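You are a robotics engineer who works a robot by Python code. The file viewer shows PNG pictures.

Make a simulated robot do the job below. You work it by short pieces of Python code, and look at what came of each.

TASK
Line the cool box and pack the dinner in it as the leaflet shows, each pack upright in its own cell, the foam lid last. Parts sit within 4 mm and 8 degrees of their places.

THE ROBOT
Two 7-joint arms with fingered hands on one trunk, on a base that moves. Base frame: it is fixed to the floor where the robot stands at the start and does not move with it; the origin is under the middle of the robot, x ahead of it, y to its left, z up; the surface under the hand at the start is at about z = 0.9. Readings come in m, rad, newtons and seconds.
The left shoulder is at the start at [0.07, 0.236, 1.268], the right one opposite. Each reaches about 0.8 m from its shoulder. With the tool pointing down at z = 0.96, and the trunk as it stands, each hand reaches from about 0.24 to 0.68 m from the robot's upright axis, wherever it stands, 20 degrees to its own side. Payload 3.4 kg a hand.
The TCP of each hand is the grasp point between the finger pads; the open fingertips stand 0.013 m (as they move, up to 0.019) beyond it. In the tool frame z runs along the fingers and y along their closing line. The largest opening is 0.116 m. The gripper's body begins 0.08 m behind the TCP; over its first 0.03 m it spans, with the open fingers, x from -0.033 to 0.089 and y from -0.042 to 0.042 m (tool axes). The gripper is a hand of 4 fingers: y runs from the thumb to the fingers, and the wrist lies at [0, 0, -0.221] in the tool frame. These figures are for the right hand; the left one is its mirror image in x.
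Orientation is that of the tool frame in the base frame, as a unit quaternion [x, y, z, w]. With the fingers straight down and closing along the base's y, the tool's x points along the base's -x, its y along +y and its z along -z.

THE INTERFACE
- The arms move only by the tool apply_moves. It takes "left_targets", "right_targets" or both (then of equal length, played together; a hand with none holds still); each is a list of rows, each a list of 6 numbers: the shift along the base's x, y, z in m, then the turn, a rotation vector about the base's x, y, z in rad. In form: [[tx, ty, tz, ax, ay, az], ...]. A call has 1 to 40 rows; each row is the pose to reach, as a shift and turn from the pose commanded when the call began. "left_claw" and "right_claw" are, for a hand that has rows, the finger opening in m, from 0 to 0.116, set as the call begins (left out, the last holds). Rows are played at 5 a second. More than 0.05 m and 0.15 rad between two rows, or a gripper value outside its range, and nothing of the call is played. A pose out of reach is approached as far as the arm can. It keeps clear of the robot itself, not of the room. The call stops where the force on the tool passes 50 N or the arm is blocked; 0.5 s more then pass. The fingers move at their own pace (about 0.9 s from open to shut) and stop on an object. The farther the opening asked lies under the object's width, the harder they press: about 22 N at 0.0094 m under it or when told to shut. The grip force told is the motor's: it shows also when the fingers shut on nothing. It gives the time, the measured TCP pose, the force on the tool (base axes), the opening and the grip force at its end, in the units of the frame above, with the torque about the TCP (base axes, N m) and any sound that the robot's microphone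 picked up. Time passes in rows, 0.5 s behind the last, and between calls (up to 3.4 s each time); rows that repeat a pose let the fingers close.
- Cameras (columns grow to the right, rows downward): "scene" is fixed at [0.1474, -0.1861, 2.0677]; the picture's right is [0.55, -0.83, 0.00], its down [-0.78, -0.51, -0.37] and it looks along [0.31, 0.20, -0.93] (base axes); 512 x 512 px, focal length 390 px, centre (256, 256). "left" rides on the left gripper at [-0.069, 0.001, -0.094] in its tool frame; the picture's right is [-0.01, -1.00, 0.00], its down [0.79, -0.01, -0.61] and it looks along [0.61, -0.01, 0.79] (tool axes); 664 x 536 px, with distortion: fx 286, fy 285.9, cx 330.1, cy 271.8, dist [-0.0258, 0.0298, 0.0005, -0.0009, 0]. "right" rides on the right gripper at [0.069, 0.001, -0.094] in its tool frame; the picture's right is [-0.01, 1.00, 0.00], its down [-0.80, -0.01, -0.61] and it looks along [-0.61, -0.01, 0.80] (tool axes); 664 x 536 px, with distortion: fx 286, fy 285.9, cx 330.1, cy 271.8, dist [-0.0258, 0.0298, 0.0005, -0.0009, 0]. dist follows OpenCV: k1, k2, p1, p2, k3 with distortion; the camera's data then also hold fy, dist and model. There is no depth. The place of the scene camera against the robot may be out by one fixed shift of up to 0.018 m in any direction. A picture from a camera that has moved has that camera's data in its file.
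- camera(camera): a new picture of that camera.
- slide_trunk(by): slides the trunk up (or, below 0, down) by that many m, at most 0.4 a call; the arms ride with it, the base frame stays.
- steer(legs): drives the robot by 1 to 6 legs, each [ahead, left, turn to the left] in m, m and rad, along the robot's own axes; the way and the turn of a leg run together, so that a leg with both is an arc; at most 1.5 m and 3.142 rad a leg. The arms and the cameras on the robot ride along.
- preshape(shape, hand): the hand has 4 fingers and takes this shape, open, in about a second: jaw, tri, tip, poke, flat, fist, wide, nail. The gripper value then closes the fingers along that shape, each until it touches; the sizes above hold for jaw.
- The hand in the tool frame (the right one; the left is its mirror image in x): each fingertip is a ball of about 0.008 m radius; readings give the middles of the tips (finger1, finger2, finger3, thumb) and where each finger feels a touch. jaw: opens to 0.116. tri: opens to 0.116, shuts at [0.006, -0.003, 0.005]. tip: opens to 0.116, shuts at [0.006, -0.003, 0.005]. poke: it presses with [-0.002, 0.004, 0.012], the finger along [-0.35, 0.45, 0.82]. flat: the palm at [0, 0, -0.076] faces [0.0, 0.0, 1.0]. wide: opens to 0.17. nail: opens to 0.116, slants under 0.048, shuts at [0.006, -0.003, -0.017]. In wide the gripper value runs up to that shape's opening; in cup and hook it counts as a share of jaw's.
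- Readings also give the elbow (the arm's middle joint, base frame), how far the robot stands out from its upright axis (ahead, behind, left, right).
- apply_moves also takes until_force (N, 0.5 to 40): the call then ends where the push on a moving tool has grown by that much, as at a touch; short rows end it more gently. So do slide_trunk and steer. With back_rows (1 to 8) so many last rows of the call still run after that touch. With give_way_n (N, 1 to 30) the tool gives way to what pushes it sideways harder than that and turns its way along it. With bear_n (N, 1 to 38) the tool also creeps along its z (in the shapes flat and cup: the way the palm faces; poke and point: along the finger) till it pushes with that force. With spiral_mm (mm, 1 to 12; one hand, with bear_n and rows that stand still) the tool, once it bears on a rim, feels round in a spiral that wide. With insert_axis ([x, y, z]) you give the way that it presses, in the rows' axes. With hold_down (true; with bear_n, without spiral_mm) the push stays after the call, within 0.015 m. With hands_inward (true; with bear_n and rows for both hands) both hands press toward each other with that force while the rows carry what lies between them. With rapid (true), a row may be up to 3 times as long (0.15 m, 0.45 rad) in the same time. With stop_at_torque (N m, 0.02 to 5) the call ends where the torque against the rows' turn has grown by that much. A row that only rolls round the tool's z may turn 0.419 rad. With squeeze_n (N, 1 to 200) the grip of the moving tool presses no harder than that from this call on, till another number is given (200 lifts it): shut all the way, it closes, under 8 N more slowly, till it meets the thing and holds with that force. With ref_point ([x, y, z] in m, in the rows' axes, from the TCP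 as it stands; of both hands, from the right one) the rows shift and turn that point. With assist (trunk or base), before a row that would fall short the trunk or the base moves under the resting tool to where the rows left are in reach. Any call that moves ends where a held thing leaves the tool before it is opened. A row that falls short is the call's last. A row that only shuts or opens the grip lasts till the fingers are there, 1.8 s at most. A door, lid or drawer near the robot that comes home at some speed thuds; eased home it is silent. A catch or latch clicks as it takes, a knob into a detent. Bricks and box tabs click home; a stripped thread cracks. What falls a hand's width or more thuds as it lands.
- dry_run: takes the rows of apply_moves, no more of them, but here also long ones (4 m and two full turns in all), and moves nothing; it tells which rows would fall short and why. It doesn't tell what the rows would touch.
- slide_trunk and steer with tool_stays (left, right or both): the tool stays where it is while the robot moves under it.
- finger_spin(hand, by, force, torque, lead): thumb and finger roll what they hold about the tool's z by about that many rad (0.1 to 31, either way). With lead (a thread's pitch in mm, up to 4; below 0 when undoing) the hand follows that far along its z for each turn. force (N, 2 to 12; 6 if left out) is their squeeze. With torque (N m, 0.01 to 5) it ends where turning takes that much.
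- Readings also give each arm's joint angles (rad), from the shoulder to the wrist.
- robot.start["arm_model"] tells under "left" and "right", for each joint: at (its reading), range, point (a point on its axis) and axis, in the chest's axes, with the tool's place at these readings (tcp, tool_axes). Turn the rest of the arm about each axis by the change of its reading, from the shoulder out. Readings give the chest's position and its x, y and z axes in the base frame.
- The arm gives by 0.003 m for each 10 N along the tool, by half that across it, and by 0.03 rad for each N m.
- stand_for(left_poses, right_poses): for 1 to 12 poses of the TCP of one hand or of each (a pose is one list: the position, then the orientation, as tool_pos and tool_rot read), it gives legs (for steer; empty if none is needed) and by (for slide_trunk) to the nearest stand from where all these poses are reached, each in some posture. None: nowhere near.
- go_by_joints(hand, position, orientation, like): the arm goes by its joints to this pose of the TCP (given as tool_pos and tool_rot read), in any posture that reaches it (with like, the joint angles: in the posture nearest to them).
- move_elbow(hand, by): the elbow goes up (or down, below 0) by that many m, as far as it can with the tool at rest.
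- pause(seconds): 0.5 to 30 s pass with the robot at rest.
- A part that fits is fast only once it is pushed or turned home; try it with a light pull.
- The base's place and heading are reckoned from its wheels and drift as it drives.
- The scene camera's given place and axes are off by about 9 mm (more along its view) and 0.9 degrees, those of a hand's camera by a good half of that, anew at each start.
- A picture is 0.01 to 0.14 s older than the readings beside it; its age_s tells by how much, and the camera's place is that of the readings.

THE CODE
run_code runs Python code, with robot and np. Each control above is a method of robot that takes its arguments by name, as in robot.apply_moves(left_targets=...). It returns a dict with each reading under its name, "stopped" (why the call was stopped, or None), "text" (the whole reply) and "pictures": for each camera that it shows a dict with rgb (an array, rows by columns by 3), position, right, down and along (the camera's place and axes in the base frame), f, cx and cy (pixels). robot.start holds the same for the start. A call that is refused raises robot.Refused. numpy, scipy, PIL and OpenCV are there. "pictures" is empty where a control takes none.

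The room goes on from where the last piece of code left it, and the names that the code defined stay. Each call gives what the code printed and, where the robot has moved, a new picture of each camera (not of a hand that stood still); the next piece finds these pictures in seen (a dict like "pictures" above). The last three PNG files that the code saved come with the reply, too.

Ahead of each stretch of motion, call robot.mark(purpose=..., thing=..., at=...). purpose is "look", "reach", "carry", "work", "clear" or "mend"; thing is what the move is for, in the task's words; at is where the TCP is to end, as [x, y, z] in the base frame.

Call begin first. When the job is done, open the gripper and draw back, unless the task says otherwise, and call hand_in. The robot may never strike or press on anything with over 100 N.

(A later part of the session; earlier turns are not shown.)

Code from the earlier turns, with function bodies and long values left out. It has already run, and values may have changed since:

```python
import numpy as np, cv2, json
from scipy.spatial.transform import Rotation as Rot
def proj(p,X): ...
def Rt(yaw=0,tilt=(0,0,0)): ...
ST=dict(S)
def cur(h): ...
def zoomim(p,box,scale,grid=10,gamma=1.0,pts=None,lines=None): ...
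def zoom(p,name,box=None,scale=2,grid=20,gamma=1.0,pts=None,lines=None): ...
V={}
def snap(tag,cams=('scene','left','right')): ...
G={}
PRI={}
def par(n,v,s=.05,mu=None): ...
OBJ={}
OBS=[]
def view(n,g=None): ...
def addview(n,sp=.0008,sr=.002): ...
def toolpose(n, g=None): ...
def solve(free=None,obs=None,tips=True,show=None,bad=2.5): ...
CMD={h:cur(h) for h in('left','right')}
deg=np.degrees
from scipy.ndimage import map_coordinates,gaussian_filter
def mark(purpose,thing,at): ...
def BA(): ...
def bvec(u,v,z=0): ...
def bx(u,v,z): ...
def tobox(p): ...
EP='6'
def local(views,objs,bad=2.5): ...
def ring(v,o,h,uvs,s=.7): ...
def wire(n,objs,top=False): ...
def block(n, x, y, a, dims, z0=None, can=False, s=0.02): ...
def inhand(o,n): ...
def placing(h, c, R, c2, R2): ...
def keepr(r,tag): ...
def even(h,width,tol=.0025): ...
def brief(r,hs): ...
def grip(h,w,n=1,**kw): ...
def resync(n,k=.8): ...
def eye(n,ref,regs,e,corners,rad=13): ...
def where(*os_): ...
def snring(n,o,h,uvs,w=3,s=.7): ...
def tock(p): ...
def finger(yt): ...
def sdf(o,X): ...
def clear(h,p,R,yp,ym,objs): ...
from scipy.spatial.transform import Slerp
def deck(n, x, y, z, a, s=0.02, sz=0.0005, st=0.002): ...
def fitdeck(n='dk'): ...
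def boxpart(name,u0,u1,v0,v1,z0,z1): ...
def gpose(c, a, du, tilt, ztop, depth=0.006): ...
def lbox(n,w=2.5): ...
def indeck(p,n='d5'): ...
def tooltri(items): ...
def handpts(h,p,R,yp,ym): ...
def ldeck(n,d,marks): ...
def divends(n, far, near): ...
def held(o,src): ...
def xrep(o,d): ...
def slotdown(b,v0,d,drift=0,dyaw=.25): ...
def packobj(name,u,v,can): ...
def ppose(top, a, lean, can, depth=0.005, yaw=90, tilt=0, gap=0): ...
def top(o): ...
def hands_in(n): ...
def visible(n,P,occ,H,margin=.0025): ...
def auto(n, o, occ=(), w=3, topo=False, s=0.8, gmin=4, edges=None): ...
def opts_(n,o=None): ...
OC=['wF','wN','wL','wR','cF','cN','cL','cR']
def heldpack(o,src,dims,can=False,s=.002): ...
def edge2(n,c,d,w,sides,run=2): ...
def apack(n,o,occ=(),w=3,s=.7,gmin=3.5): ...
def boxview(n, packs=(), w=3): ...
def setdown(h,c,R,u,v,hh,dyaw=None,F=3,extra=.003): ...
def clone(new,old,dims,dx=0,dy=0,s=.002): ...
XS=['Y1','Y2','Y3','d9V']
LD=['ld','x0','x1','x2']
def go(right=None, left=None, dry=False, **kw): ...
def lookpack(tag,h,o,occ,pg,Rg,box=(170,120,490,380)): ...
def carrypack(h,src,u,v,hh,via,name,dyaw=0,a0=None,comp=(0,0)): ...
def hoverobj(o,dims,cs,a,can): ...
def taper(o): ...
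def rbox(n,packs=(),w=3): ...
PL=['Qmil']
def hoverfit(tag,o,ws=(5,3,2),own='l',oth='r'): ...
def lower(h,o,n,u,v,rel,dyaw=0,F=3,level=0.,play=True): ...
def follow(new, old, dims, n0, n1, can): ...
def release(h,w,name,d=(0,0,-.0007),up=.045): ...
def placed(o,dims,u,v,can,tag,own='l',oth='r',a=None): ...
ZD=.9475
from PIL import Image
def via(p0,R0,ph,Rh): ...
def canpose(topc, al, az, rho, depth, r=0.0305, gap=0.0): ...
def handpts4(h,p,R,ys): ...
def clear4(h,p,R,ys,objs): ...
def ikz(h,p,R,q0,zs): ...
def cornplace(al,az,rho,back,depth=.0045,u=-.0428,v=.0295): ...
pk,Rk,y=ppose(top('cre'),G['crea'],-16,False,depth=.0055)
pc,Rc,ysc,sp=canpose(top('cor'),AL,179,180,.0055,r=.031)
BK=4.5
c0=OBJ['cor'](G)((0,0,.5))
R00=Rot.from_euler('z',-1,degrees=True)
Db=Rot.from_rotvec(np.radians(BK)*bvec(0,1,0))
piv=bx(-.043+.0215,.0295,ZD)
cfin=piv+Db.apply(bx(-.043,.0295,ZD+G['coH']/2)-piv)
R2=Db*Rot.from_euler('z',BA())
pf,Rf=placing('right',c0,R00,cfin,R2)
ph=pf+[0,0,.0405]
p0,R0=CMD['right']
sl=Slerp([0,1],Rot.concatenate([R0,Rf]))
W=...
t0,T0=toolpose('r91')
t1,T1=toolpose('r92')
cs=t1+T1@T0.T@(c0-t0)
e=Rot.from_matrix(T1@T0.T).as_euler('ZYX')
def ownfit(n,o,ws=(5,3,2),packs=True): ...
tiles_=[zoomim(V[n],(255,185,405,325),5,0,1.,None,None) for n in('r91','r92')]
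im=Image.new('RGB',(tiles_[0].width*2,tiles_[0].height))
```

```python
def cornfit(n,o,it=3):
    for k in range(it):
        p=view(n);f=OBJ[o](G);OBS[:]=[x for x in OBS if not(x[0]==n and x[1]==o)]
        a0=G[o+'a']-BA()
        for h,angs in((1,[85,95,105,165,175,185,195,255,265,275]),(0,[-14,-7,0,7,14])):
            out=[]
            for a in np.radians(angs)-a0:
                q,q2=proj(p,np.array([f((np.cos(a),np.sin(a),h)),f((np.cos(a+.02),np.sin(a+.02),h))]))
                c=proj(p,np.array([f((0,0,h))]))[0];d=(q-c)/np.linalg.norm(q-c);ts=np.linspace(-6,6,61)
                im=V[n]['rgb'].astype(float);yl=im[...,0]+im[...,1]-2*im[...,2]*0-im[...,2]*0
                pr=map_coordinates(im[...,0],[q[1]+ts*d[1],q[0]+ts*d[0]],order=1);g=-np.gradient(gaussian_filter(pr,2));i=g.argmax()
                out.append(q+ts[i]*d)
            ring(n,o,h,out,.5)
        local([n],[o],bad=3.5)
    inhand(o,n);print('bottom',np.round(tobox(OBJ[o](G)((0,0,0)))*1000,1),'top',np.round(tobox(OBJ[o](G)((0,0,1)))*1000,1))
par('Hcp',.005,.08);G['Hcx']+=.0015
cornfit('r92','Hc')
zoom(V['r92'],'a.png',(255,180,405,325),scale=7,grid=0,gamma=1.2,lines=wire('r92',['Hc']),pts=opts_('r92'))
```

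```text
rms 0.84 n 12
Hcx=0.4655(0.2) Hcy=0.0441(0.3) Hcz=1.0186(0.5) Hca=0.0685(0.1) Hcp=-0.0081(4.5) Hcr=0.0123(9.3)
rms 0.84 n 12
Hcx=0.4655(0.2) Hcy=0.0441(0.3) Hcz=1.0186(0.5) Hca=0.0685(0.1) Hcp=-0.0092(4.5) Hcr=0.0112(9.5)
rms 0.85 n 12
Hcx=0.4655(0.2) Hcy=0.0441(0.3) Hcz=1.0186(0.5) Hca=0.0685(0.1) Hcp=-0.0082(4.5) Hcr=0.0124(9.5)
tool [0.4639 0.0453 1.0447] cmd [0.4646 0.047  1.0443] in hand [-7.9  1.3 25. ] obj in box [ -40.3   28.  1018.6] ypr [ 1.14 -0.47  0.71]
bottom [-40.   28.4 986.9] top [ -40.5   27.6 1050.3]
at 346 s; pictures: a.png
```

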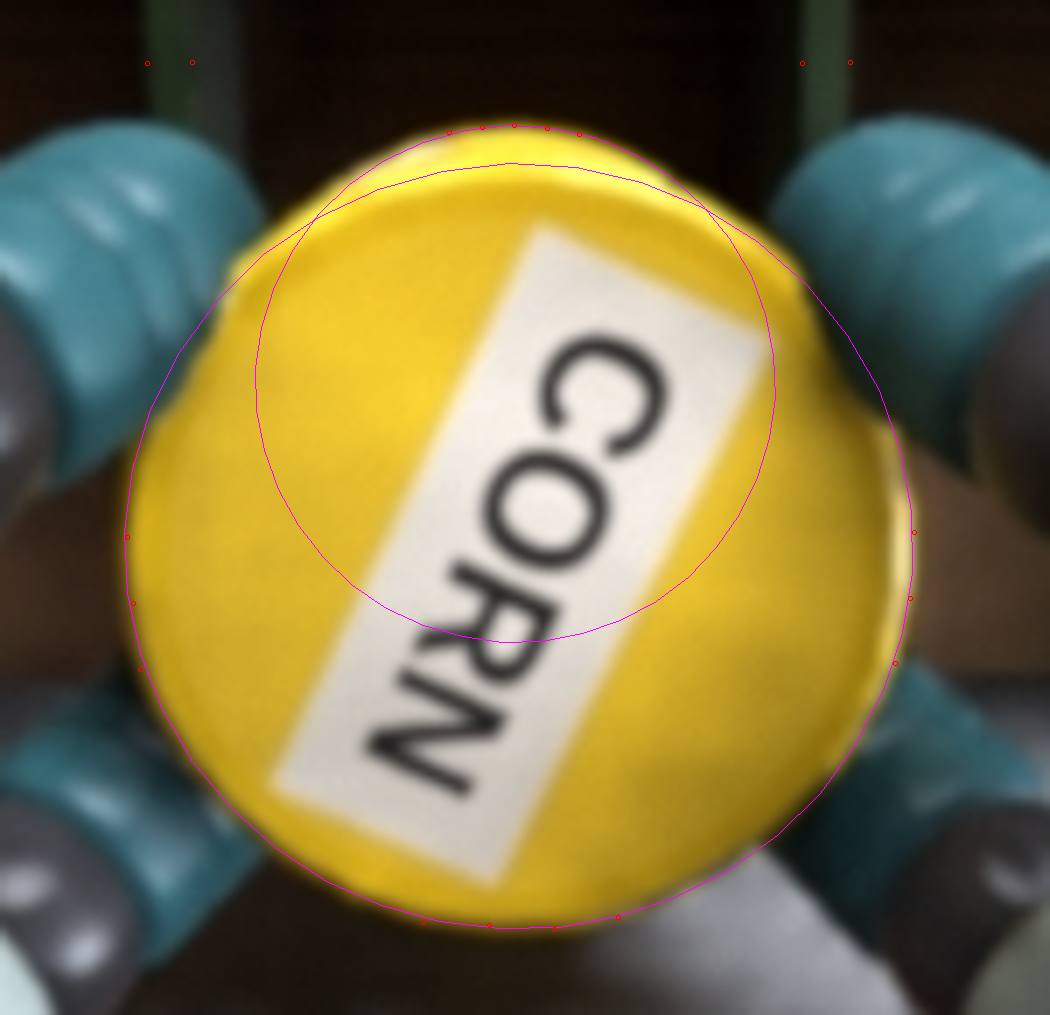

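```python
def cornset(back,u=-.0428,v=.0294,n='r92',o='Hc'):
    b=OBJ[o](G)((0,0,0));tp,TR=toolpose(n);D=Rot.from_rotvec(np.radians(back)*bvec(0,1,0))
    til=abs(np.radians(back)+G[o+'p']);tgt=bx(u,v,ZD+.0215*til)
    return tgt+D.apply(tp-b),D,tp,TR
for back in(0,2,3,4):
    tp2,D,tp,TR=cornset(back);print(back,np.round(tp2,4),{k:x for k,x in clear4('right',tp2,D*Rot.from_matrix(TR),np.array([.0243,.0243,.0223,.0223]),OC+LD+PL).items() if x<12},{k:x for k,x in clear4('right',tp2,D*Rot.from_matrix(TR),np.ones(4)*.031,OC+LD+PL).items() if x<12})
```

```text
0 [0.461  0.0461 1.0055] {'wN': 2.1, 'cN': 9.0, 'x1': 4.8, 'x2': 4.9} {'wN': 2.7, 'cN': 8.9, 'x1': 4.2, 'x2': 4.5}
2 [0.463  0.0462 1.006 ] {'wN': 5.4, 'x1': 5.7, 'x2': 5.8} {'wN': 5.8, 'x1': 5.2, 'x2': 5.5}
3 [0.4641 0.0463 1.0063] {'wN': 7.1, 'x1': 6.3, 'x2': 6.5} {'wN': 7.4, 'x1': 5.9, 'x2': 6.1}
4 [0.4651 0.0463 1.0067] {'wN': 8.8, 'x1': 7.0, 'x2': 7.1} {'wN': 9.0, 'x1': 6.5, 'x2': 6.8}
at 346 s; pictures: none, as the robot has not moved
```

```python
tp2,D,tp,TR=cornset(1.5,u=-.0424,v=.0292)
p0,R0=CMD['right'];p2=p0+tp2-tp;p1=p2+[0,0,.034];z0=cur('right')[0][2]
mark('carry','corn',p2)
r=go(right=[(p1,D*R0,.02),(p2-[0,0,.005],D*R0,.025)],sm=.2,until_force=3)
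print('went down',round((z0-cur('right')[0][2])*1000,1),'expected',round((tp[2]-tp2[2])*1000,1))
snap('93',('right','scene'));addview('r93',.0013)
t0,T0=toolpose('r92');t1,T1=toolpose('r93');cs=t1+T1@T0.T@(np.array([G['Hc'+k] for k in 'xyz'])-t0)
e=(Rot.from_matrix(T1@T0.T)*Rot.from_euler('ZYX',[G['Hca'],G['Hcp'],G['Hcr']])).as_euler('ZYX')
hoverobj('Sc',('coD','coD','coH'),cs,e[0],True);par('Scp',e[1],.02);par('Scr',e[2],.015)
for w in(3,2):
    boxview('r93',PL+['Sc'],w)
    for q in PL: apack('r93',q,[x for x in PL+['Sc']+XS+OC if x!=q],w=w,s=1.)
    local(['r93'],[],bad=3.5)
cornfit('r93','Sc',2)
zoom(V['r93'],'a.png',(60,0,660,400),scale=2.5,grid=0,gamma=.7,lines=wire('r93',['Sc','box'+EP]+XS+PL,top=True),pts=opts_('r93'))
```

```text
t=348.6 stopped=None
 r pos [0.4615 0.0442 1.0022] ypr [-177.2   19.9    0.3] F [0.4, 0.6, 0.9] open 0.0288 grip 9.8 touch [[0.0163, 0.0192, 0.0033], [-0.0153, 0.0174, 0.0054], [-0.0158, -0.0168, 0.0051], [0.016, -0.0173, 0.0034]]
  r meas-cmd mm [-2.1 -3.6  1.9] deg [-0.34 -0.41  0.09]
went down 42.4 expected 38.9
rms 1.28 n 6

rms 1.02 n 6

rms 1.26 n 12
Scx=0.4633(0.2) Scy=0.0441(0.4) Scz=0.9763(0.5) Sca=0.0669(0.1) Scp=0.0330(5.2) Scr=-0.0392(11.4)
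rms 1.27 n 12
  bad ('r93', 'Sc', 'ring', 0) [ 0.3  0.9  1.6 -2.6 -2.2]
Scx=0.4636(0.2) Scy=0.0442(0.4) Scz=0.9762(0.5) Sca=0.0669(0.1) Scp=0.0252(5.0) Scr=-0.0375(11.3)
tool [0.463  0.0469 1.0024] cmd [0.4636 0.0478 1.0003] in hand [-8.4  2.6 24.9] obj in box [-42.2  28.2 976.2] ypr [ 1.05  1.45 -2.15]
bottom [-43.   27.  944.5] top [ -41.4   29.4 1007.9]
at 349 s; pictures: scene, right, a.png
```

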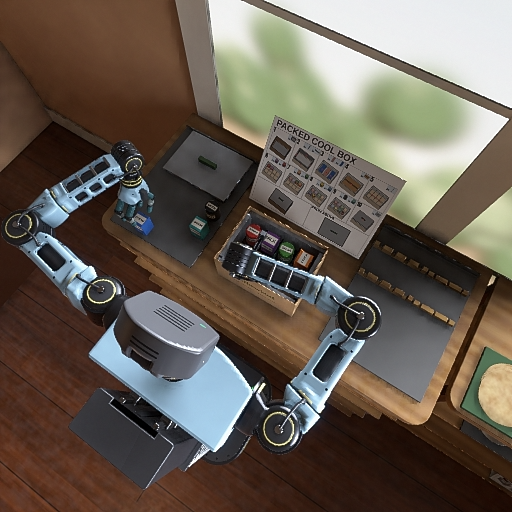

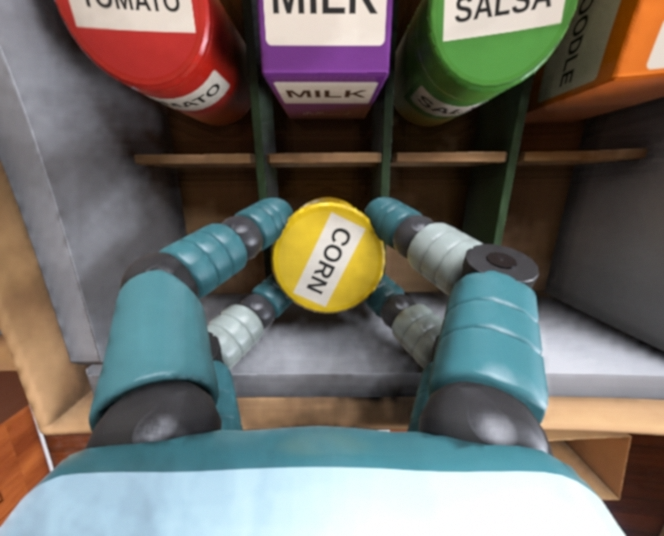

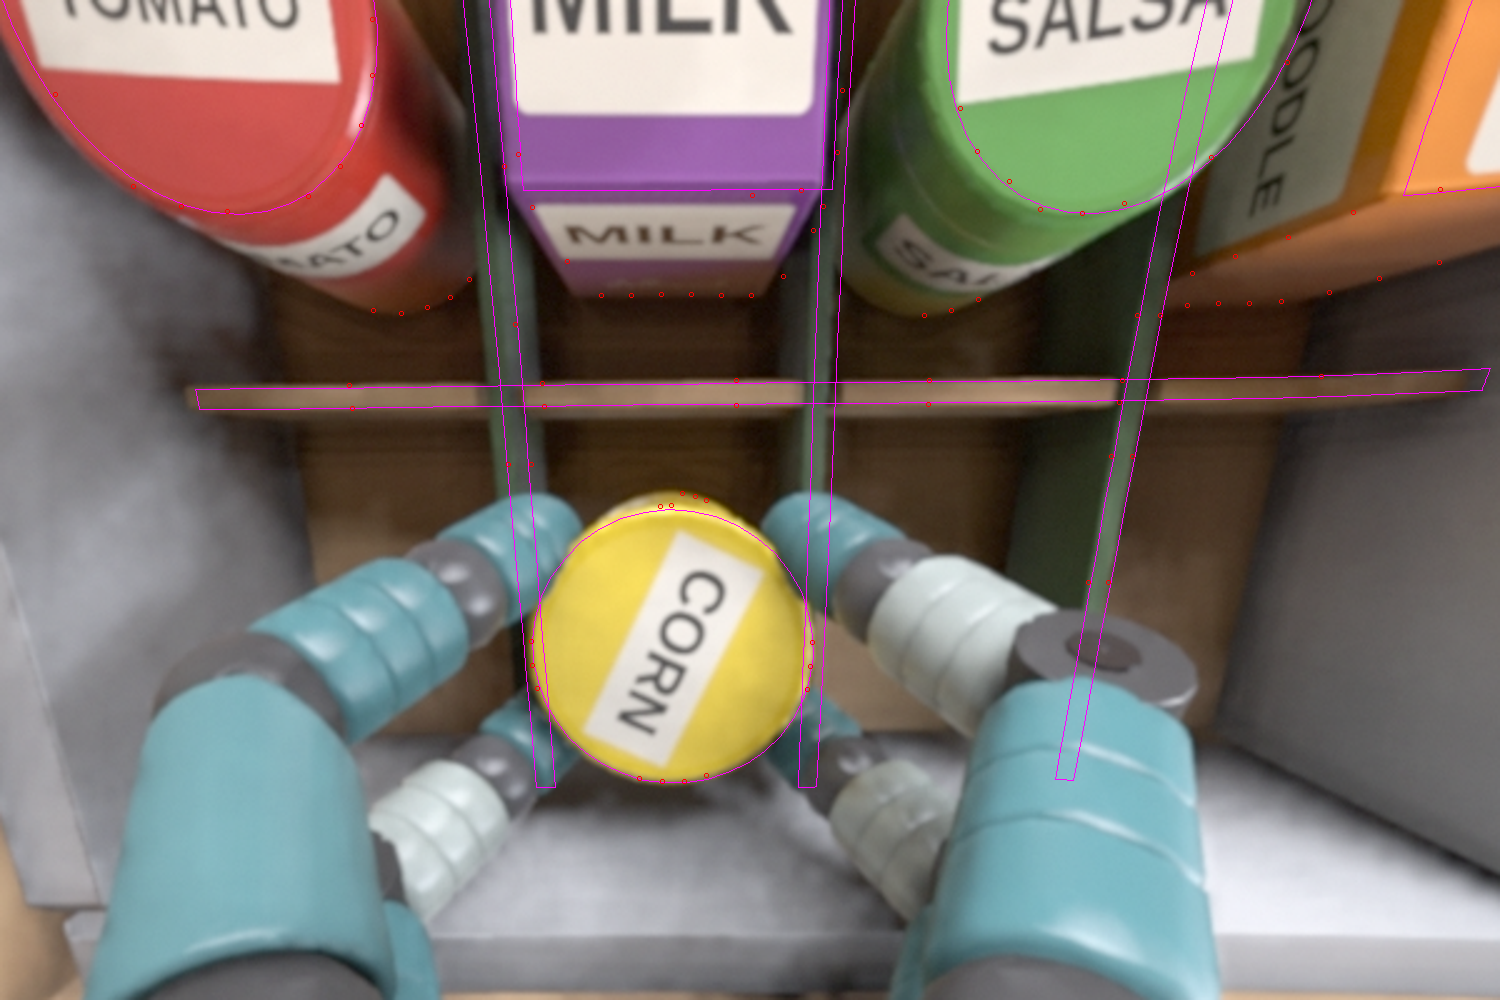

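```python
G['coD']=.0456
G['r93_1']-=.0012
for w in(6,4,2.5):
    auto('r93','box'+EP,PL+['Sc'],w=w,topo=True,gmin=4)
    for o in XS: auto('r93',o,[x for x in OC+XS if x!=o]+PL+['Sc'],w=2.5,topo=True,gmin=3,s=1.)
    for q in PL: apack('r93',q,[x for x in PL+['Sc']+XS+OC if x!=q],w=w,s=1.)
    obs=[o for o in OBS if o[0]=='r93' and o[1]!='Sc'];solve(free=lambda n:n.startswith('r93_'),obs=obs,tips=False,bad=3.5)
par('Scp',.015,.02);par('Scr',0,.012)
cornfit('r93','Sc',2)
zoom(V['r93'],'a.png',(60,0,660,400),scale=2.5,grid=0,gamma=.7,lines=wire('r93',['Sc','box'+EP]+XS+PL,top=True),pts=opts_('r93'))
```

```text
rms 1.68 n 6
  bad ('r93', 'Qnoo', (-1, 1, 1), (1, 1, 1)) [-3.9 -3.6]

rms 1.17 n 6

rms 1.07 n 6

rms 1.24 n 12
Scx=0.4642(0.2) Scy=0.0426(0.3) Scz=0.9774(0.5) Sca=0.0669(0.1) Scp=0.0320(5.1) Scr=-0.0314(9.6)
rms 1.27 n 12
  bad ('r93', 'Sc', 'ring', 0) [ 0.3  1.1  1.5 -2.8 -2.3]
Scx=0.4645(0.2) Scy=0.0426(0.3) Scz=0.9772(0.5) Sca=0.0669(0.1) Scp=0.0207(4.9) Scr=-0.0307(9.8)
tool [0.4632 0.045  1.0012] cmd [0.4636 0.0478 1.0003] in hand [-7.1  2.5 23. ] obj in box [-41.4  26.5 977.2] ypr [ 1.05  1.19 -1.76]
bottom [-42.   25.5 945.5] top [ -40.7   27.5 1008.9]
at 349 s; pictures: a.png
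```

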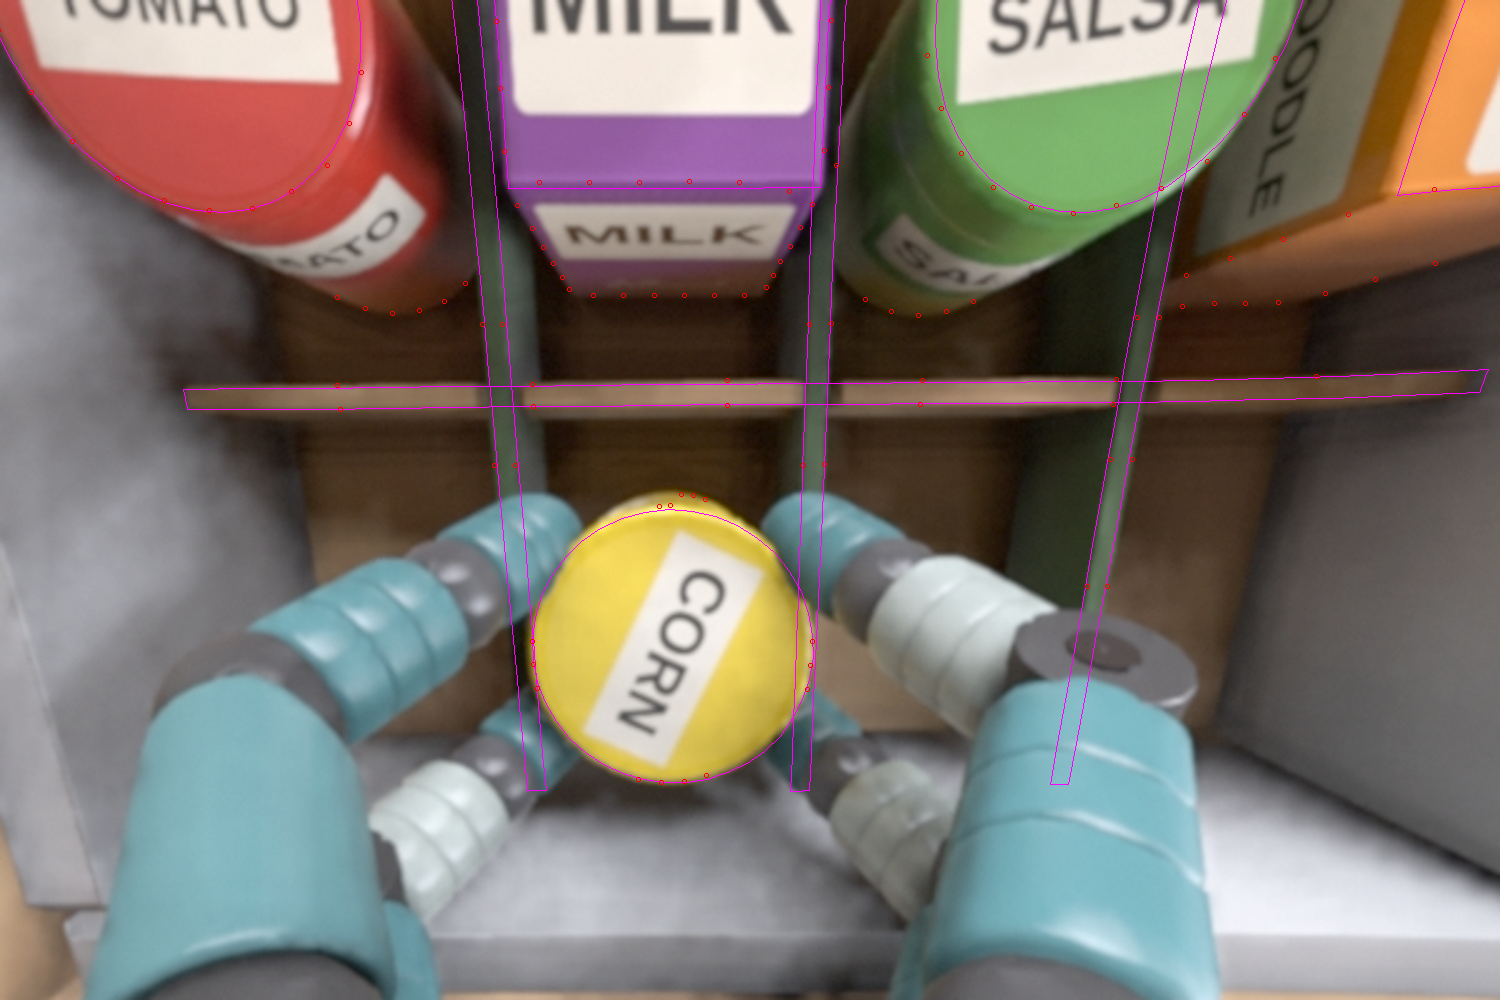

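```python
def cornfit(n,o,it=3):
    im=V[n]['rgb'].astype(float);yl=im[...,1]-im[...,2]*.6
    for k in range(it):
        p=view(n);f=OBJ[o](G);OBS[:]=[x for x in OBS if not(x[0]==n and x[1]==o)]
        a0=G[o+'a']-BA()
        for h,angs in((1,[85,95,105,165,175,185,195,255,265,275]),(0,[-28,-21,-14,-7,0,7,14,21,28])):
            out=[]
            for a in np.radians(angs)-a0:
                q=proj(p,np.array([f((np.cos(a),np.sin(a),h))]))[0]
                c=proj(p,np.array([f((0,0,h))]))[0];d=(q-c)/np.linalg.norm(q-c);ts=np.linspace(-7,7,71)
                pr=map_coordinates(im[...,0] if h else im[...,1],[q[1]+ts*d[1],q[0]+ts*d[0]],order=1);g=-np.gradient(gaussian_filter(pr,2))
                pk=[i for i in range(1,70) if g[i]>=g[i-1] and g[i]>=g[i+1] and g[i]>.35*g.max()]
                if pk: out.append(q+ts[pk[-1] if h==0 else g.argmax()]*d)
            ring(n,o,h,out,.5)
        solve(free=lambda m:m[:-1]==o,obs=[x for x in OBS if x[0]==n and x[1]==o],tips=False,bad=3.5)
    inhand(o,n);print('bottom',np.round(tobox(OBJ[o](G)((0,0,0)))*1000,1),'top',np.round(tobox(OBJ[o](G)((0,0,1)))*1000,1))
par('Scp',.015,.03);par('Scr',0,.02)
cornfit('r93','Sc',2)
zoom(V['r93'],'a.png',(255,180,405,325),scale=7,grid=0,gamma=1.,lines=wire('r93',['Sc']),pts=opts_('r93'))
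```

```text
rms 0.46 n 6
Scx=0.4651(0.1) Scy=0.0440(0.2) Scz=0.9774(0.5) Sca=0.0669(0.1) Scp=0.0036(4.1) Scr=0.0115(4.8)
rms 0.6 n 6
Scx=0.4650(0.1) Scy=0.0441(0.2) Scz=0.9771(0.4) Sca=0.0669(0.1) Scp=0.0010(4.1) Scr=0.0136(5.1)
tool [0.4632 0.045  1.0012] cmd [0.4636 0.0478 1.0003] in hand [-6.6  1.1 23.3] obj in box [-40.8  28.  977.1] ypr [1.05 0.06 0.78]
bottom [-40.9  28.4 945.4] top [ -40.8   27.6 1008.8]
at 349 s; pictures: a.png
```

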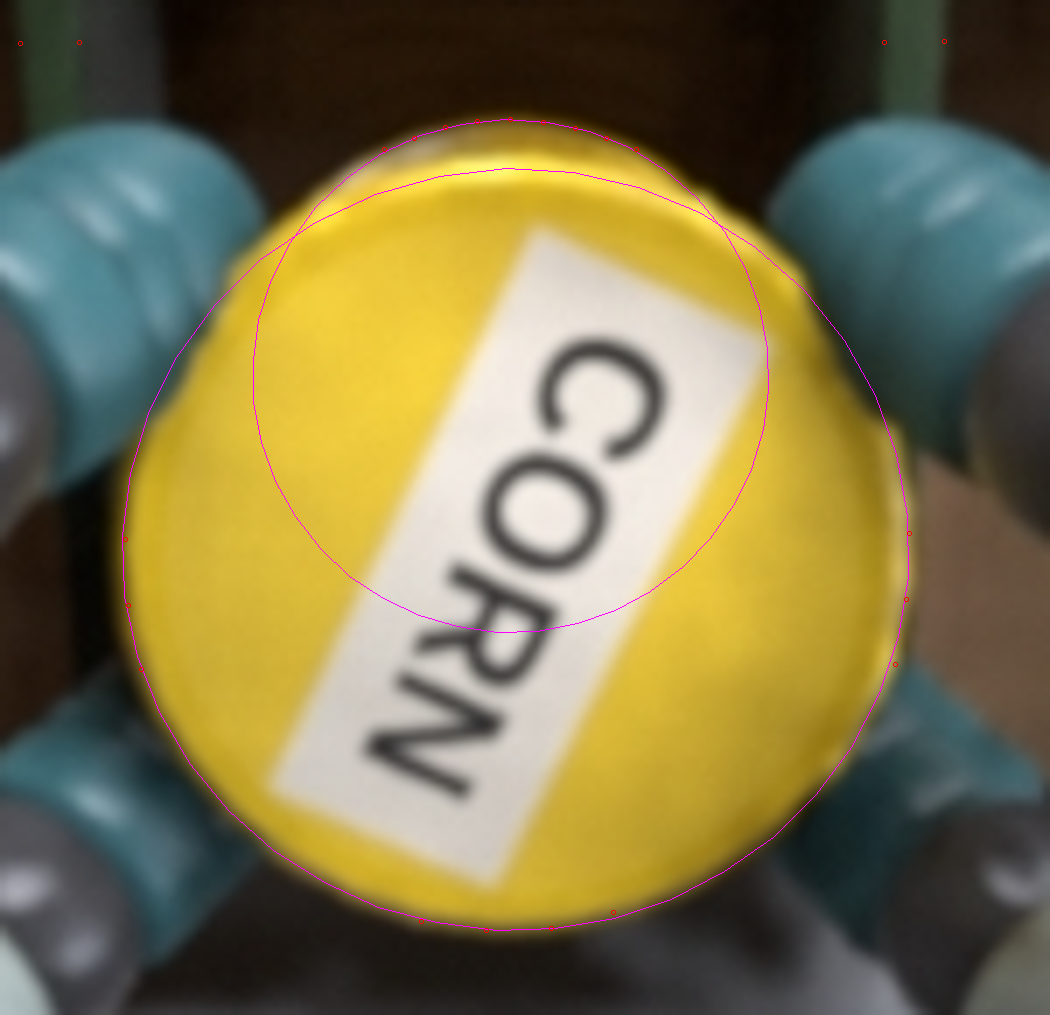

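```python
tp,TR=toolpose('r93');sh=bvec(-.002,.0009,0)
print({k:x for k,x in clear4('right',tp+sh,Rot.from_matrix(TR),np.ones(4)*.031,OC+LD+PL).items() if x<12})
p0,R0=CMD['right'];mark('carry','corn',p0+sh)
go(right=[(p0+[0,0,.0035]+.3*sh,R0,.02),(p0+[0,0,.0035]+sh,R0,.01),(p0+sh+[0,0,.0002],R0,.015)],sm=0)
def refit(n,o):
    for w in(6,4,2.5):
        auto(n,'box'+EP,PL+[o],w=w,topo=True,gmin=4)
        for x_ in XS: auto(n,x_,[x for x in OC+XS if x!=x_]+PL+[o],w=2.5,topo=True,gmin=3,s=1.)
        for q in PL: apack(n,q,[x for x in PL+[o]+XS+OC if x!=q],w=w,s=1.)
        solve(free=lambda m:m.startswith(n+'_'),obs=[x for x in OBS if x[0]==n and x[1]!=o],tips=False,bad=3.5)
snap('94',('right','scene'));addview('r94',.0013)
for i in range(6): G[f'r94_{i}']=G[f'r93_{i}']
G['Scx']+=sh[0];G['Scy']+=sh[1]
refit('r94','Sc');cornfit('r94','Sc',2)
zoom(V['r94'],'a.png',(60,0,660,400),scale=2.5,grid=0,gamma=.7,lines=wire('r94',['Sc','box'+EP]+XS+PL,top=True),pts=opts_('r94'))
```

```text
{'wN': 1.1, 'cN': 8.5, 'x1': 0.3, 'x2': 0.5}
t=349.7 stopped=None
 r pos [0.4605 0.0452 1.0031] ypr [-177.2   19.9    0.3] F [0.3, 0.7, 1.2] open 0.0283 grip 9.6 touch [[0.0163, 0.0189, 0.0027], [-0.0149, 0.0173, 0.0052], [-0.0158, -0.0164, 0.0048], [0.0157, -0.0166, 0.0036]]
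  r meas-cmd mm [-1.1 -3.4  2.6] deg [-0.34 -0.41  0.09]
rms 1.66 n 6

rms 1.13 n 6

rms 0.87 n 6

rms 0.29 n 6
Scx=0.4629(0.1) Scy=0.0446(0.2) Scz=0.9781(0.4) Sca=0.0669(0.1) Scp=0.0070(4.0) Scr=0.0072(5.1)
rms 0.36 n 6
Scx=0.4630(0.1) Scy=0.0447(0.2) Scz=0.9781(0.4) Sca=0.0669(0.1) Scp=0.0076(4.0) Scr=0.0098(5.0)
tool [0.461  0.0456 1.0017] cmd [0.4616 0.0486 1.0005] in hand [-6.2  1.  22.8] obj in box [-42.8  28.7 978.1] ypr [1.05 0.44 0.56]
bottom [-43.   29.  946.4] top [ -42.5   28.4 1009.8]
at 350 s; pictures: scene, a.png
```

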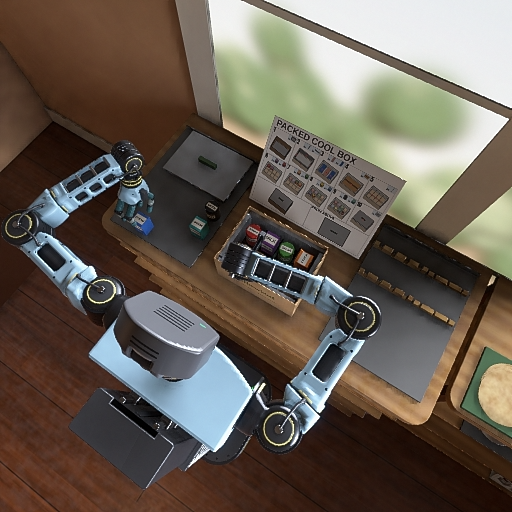

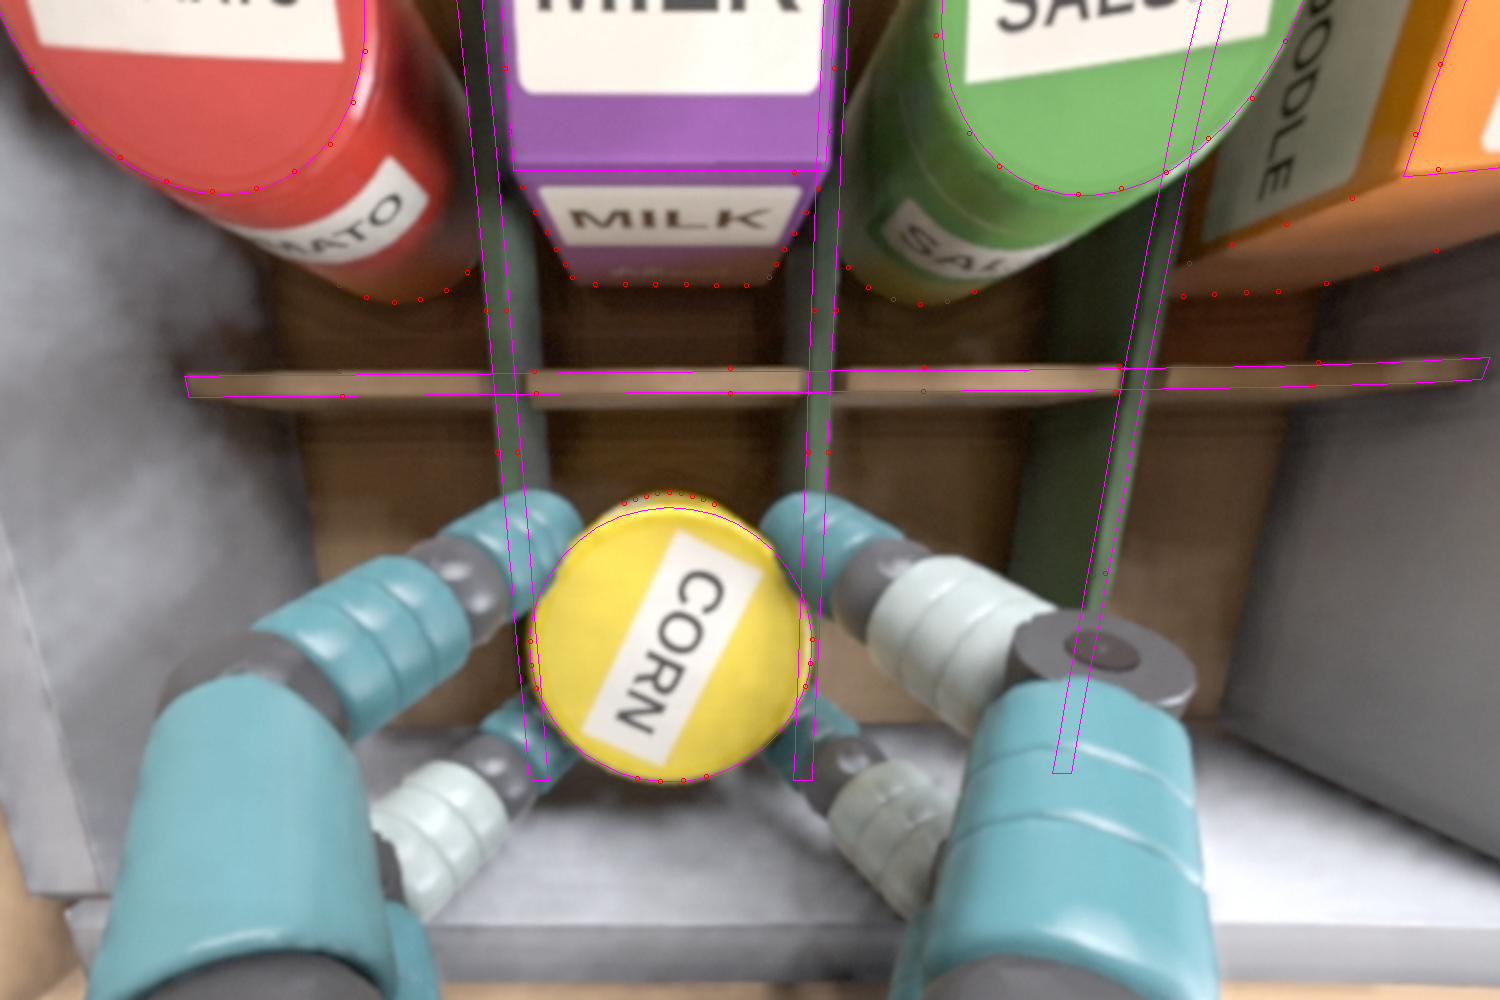

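```python
release('right',.045,'corn',d=(.0003,0,.002),up=.05)
snap('95');addview('r95',.0013)
block('Qcor',*bx(-.0428,.0287,0)[:2],BA(),('coD','coD','coH'),z0=.9475,can=True,s=.003);PRI['Qcorz']=(.9475,.0003)
refit('r95','Qcor')
for w in(4,2):
    apack('r95','Qcor',PL+XS+OC,w=w);local(['r95'],['Qcor'],bad=3.5)
where('Qcor');PL.append('Qcor')
zoom(V['r95'],'b.png',(60,0,660,400),scale=2.5,grid=0,gamma=.7,lines=wire('r95',['box'+EP]+XS+PL,top=True),pts=opts_('r95'))
d=lookpack('95','left','cre',[],pk+[0,0,.05],Rk,box=(200,70,520,330))
```

```text
t=350.7 stopped=None
 r pos [0.4605 0.0445 1.0033] ypr [-177.2   19.7    0.1] F [-0.07, -0.18, -0.07] open 0.0457 grip 0.1 touch None
  r meas-cmd mm [-1.4 -4.1  0.8] deg [-0.23 -0.18  0.11]
[[0.0189, 0.0314, 0.0039], [-0.0189, 0.0312, 0.0043], [-0.019, -0.0298, 0.005], [0.0185, -0.0307, 0.0047]]
t=352.2 stopped=None
 r pos [0.4617 0.0439 1.0537] ypr [-177.2   19.7    0.1] F [-1.0, 0.0, 0.3] open 0.0455 grip 0.0 touch None
  r meas-cmd mm [-0.2 -4.7  1.2] deg [-0.23 -0.18  0.11]
rms 1.79 n 6
  bad ('r95', 'Qnoo', (-1, -1, 1), (-1, 1, 1)) [ 1.1  1.2 -7.2  3.5 -5.2  1.3]

rms 1.36 n 6

rms 1.04 n 6

rms 0.99 n 9
Qcorx=0.4636(0.1) Qcory=0.0446(0.2) Qcorz=0.9476(0.3)
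rms 0.97 n 9
Qcorx=0.4635(0.1) Qcory=0.0446(0.2) Qcorz=0.9476(0.3)
Qcor [-42.3  28.6] yaw 
rms 1.19 n 6

rms 1.19 n 6

rms 1.16 n 6

46 hand is off by [-0.8 -1.2 -2.8] in tool [1.2 0.1 2.9]
at 352 s; pictures: scene, right, b.png, a.png
```

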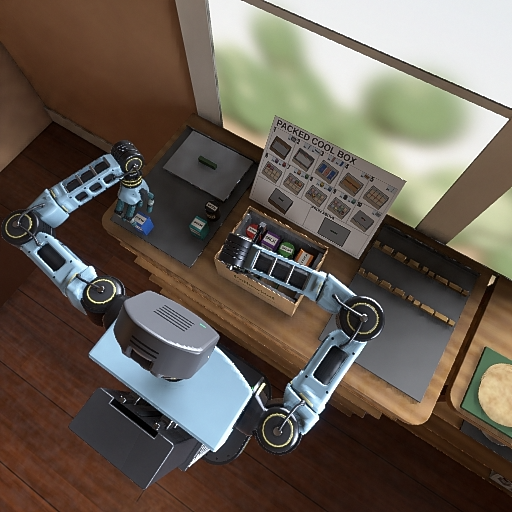

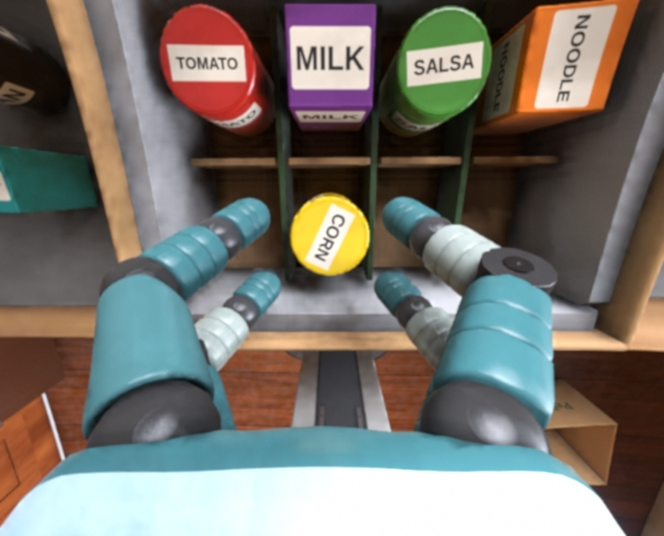

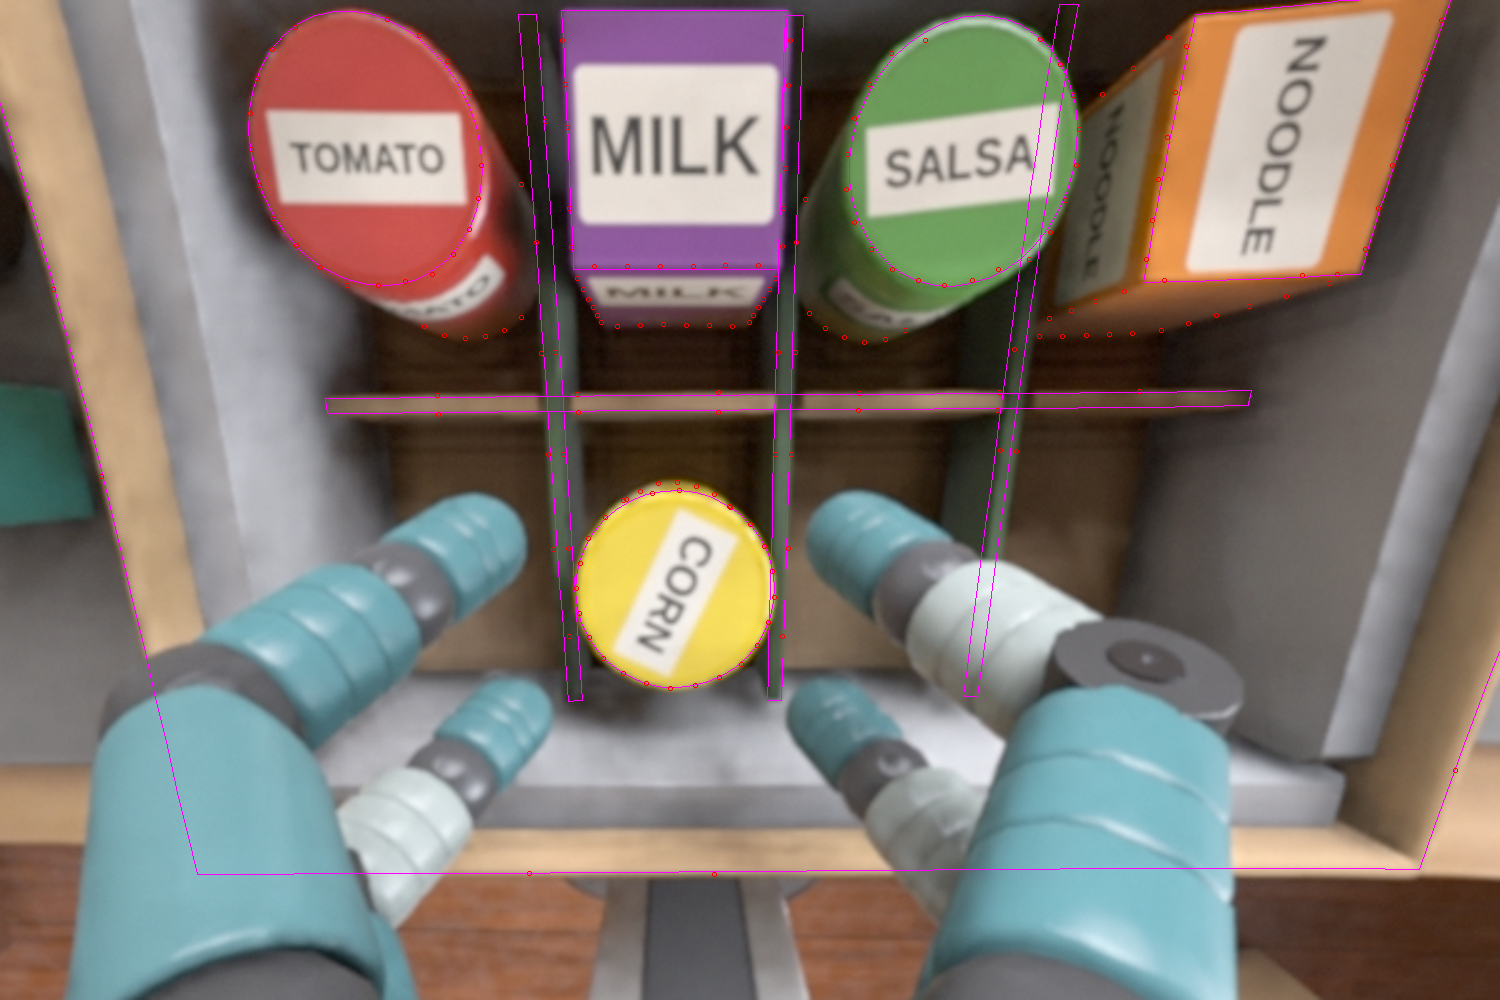

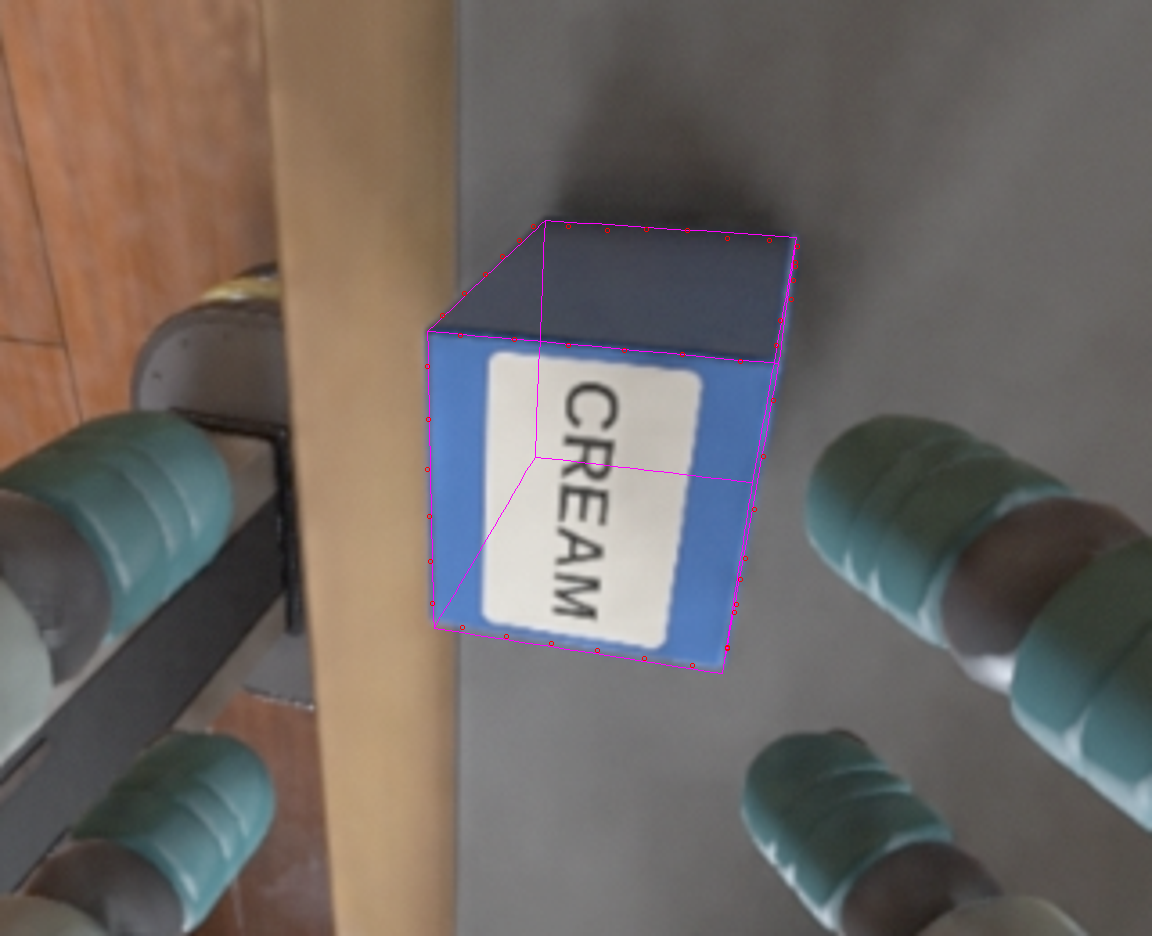

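```python
G['crW']=G['crL']=.042
for w in(3,2): apack('l95','cre',[],w=w);local(['l95'],['cre'])
print(np.round((toolpose('l95')[0]-CMD['left'][0])*1000,1))
pk,Rk,y=ppose(top('cre'),G['crea'],-18,False,depth=.0052)
resync('l95',.7);resync('r95',.8)
per=np.array([0.485,-0.23,1.14]);Rer=Rt(92.75)
p0,R0=CMD['right'];sl=Slerp([0,1],Rot.concatenate([R0,Rer]))
WR=[(p0+[0,-.005,.035],R0,.12),(per,Rer,.2)]
WL=[(pk+[0,0,.02],Rk,.05),(pk,Rk,.04)]
go(right=WR,left=WL,dry=True)
print(ikz('right',per,Rer,ST['right_joint angles'],1.209))
```

```text
rms 0.68 n 9
crex=0.3955(1.3) crey=0.4389(1.3) crea=0.0363(4.8)
rms 0.68 n 9
crex=0.3955(1.3) crey=0.4389(1.3) crea=0.0378(4.8)
[-0.6 -0.8 -1.1]
resync left [-0.6 -0.8 -1.1] [ 0.26 -0.03 -0.08]
resync right [-1.1 -2.1  1.2] [-0.29 -0.33  0.04]
15 ['every row is in reach']
(array([ 1.8921,  0.9905, -1.4702,  1.8959, -1.2749,  1.8576,  0.9102]), np.float64(1.7047056601448909e-07), array([ 0.2965, -0.4504,  1.2675]))
at 352 s; pictures: scene
```

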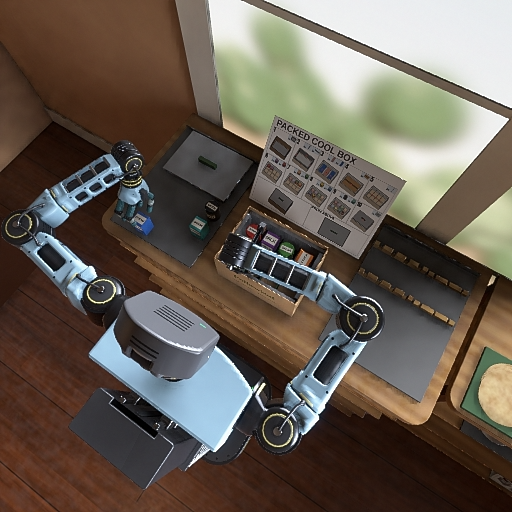

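```python
per=np.array([0.485,-0.23,1.16])
WR=[(p0+[0,-.005,.035],R0,.12),(per,Rer,.2)]
mark('reach','cream',pk)
go(right=WR,left=WL,rc=.116,squeeze_n=200)
d=lookpack('96','left','cre',[],pk,Rk)
```

```text
t=355.6 stopped=None
 r pos [ 0.4856 -0.233   1.16  ] ypr [93.1 -0.1  0.1] F [0.6, 0.6, -0.3] open 0.1147 grip 0.1 touch None
 l pos [0.3961 0.4368 0.9647] ypr [91.9  0.4 18. ] F [-0.6, -0.4, -0.4] open 0.0534 grip 0.0 touch None
  r meas-cmd mm [ 0.6 -3.   0. ] deg [0.08 0.08 0.33]
  l meas-cmd mm [-0.9 -2.2  0.9] deg [-0.44 -0.02 -0.29]
rms 2.39 n 6
  bad ('l96', 'cre', (-1, -1, 1), (-1, 1, 1)) [-4.6 -3.7 -5.9 -5.2]

rms 1.07 n 6

rms 1.02 n 6

54 hand is off by [-0.4 -1.3  1. ] in tool [ 1.3  0.7 -0.8]
at 356 s; pictures: scene, right, left, a.png
```

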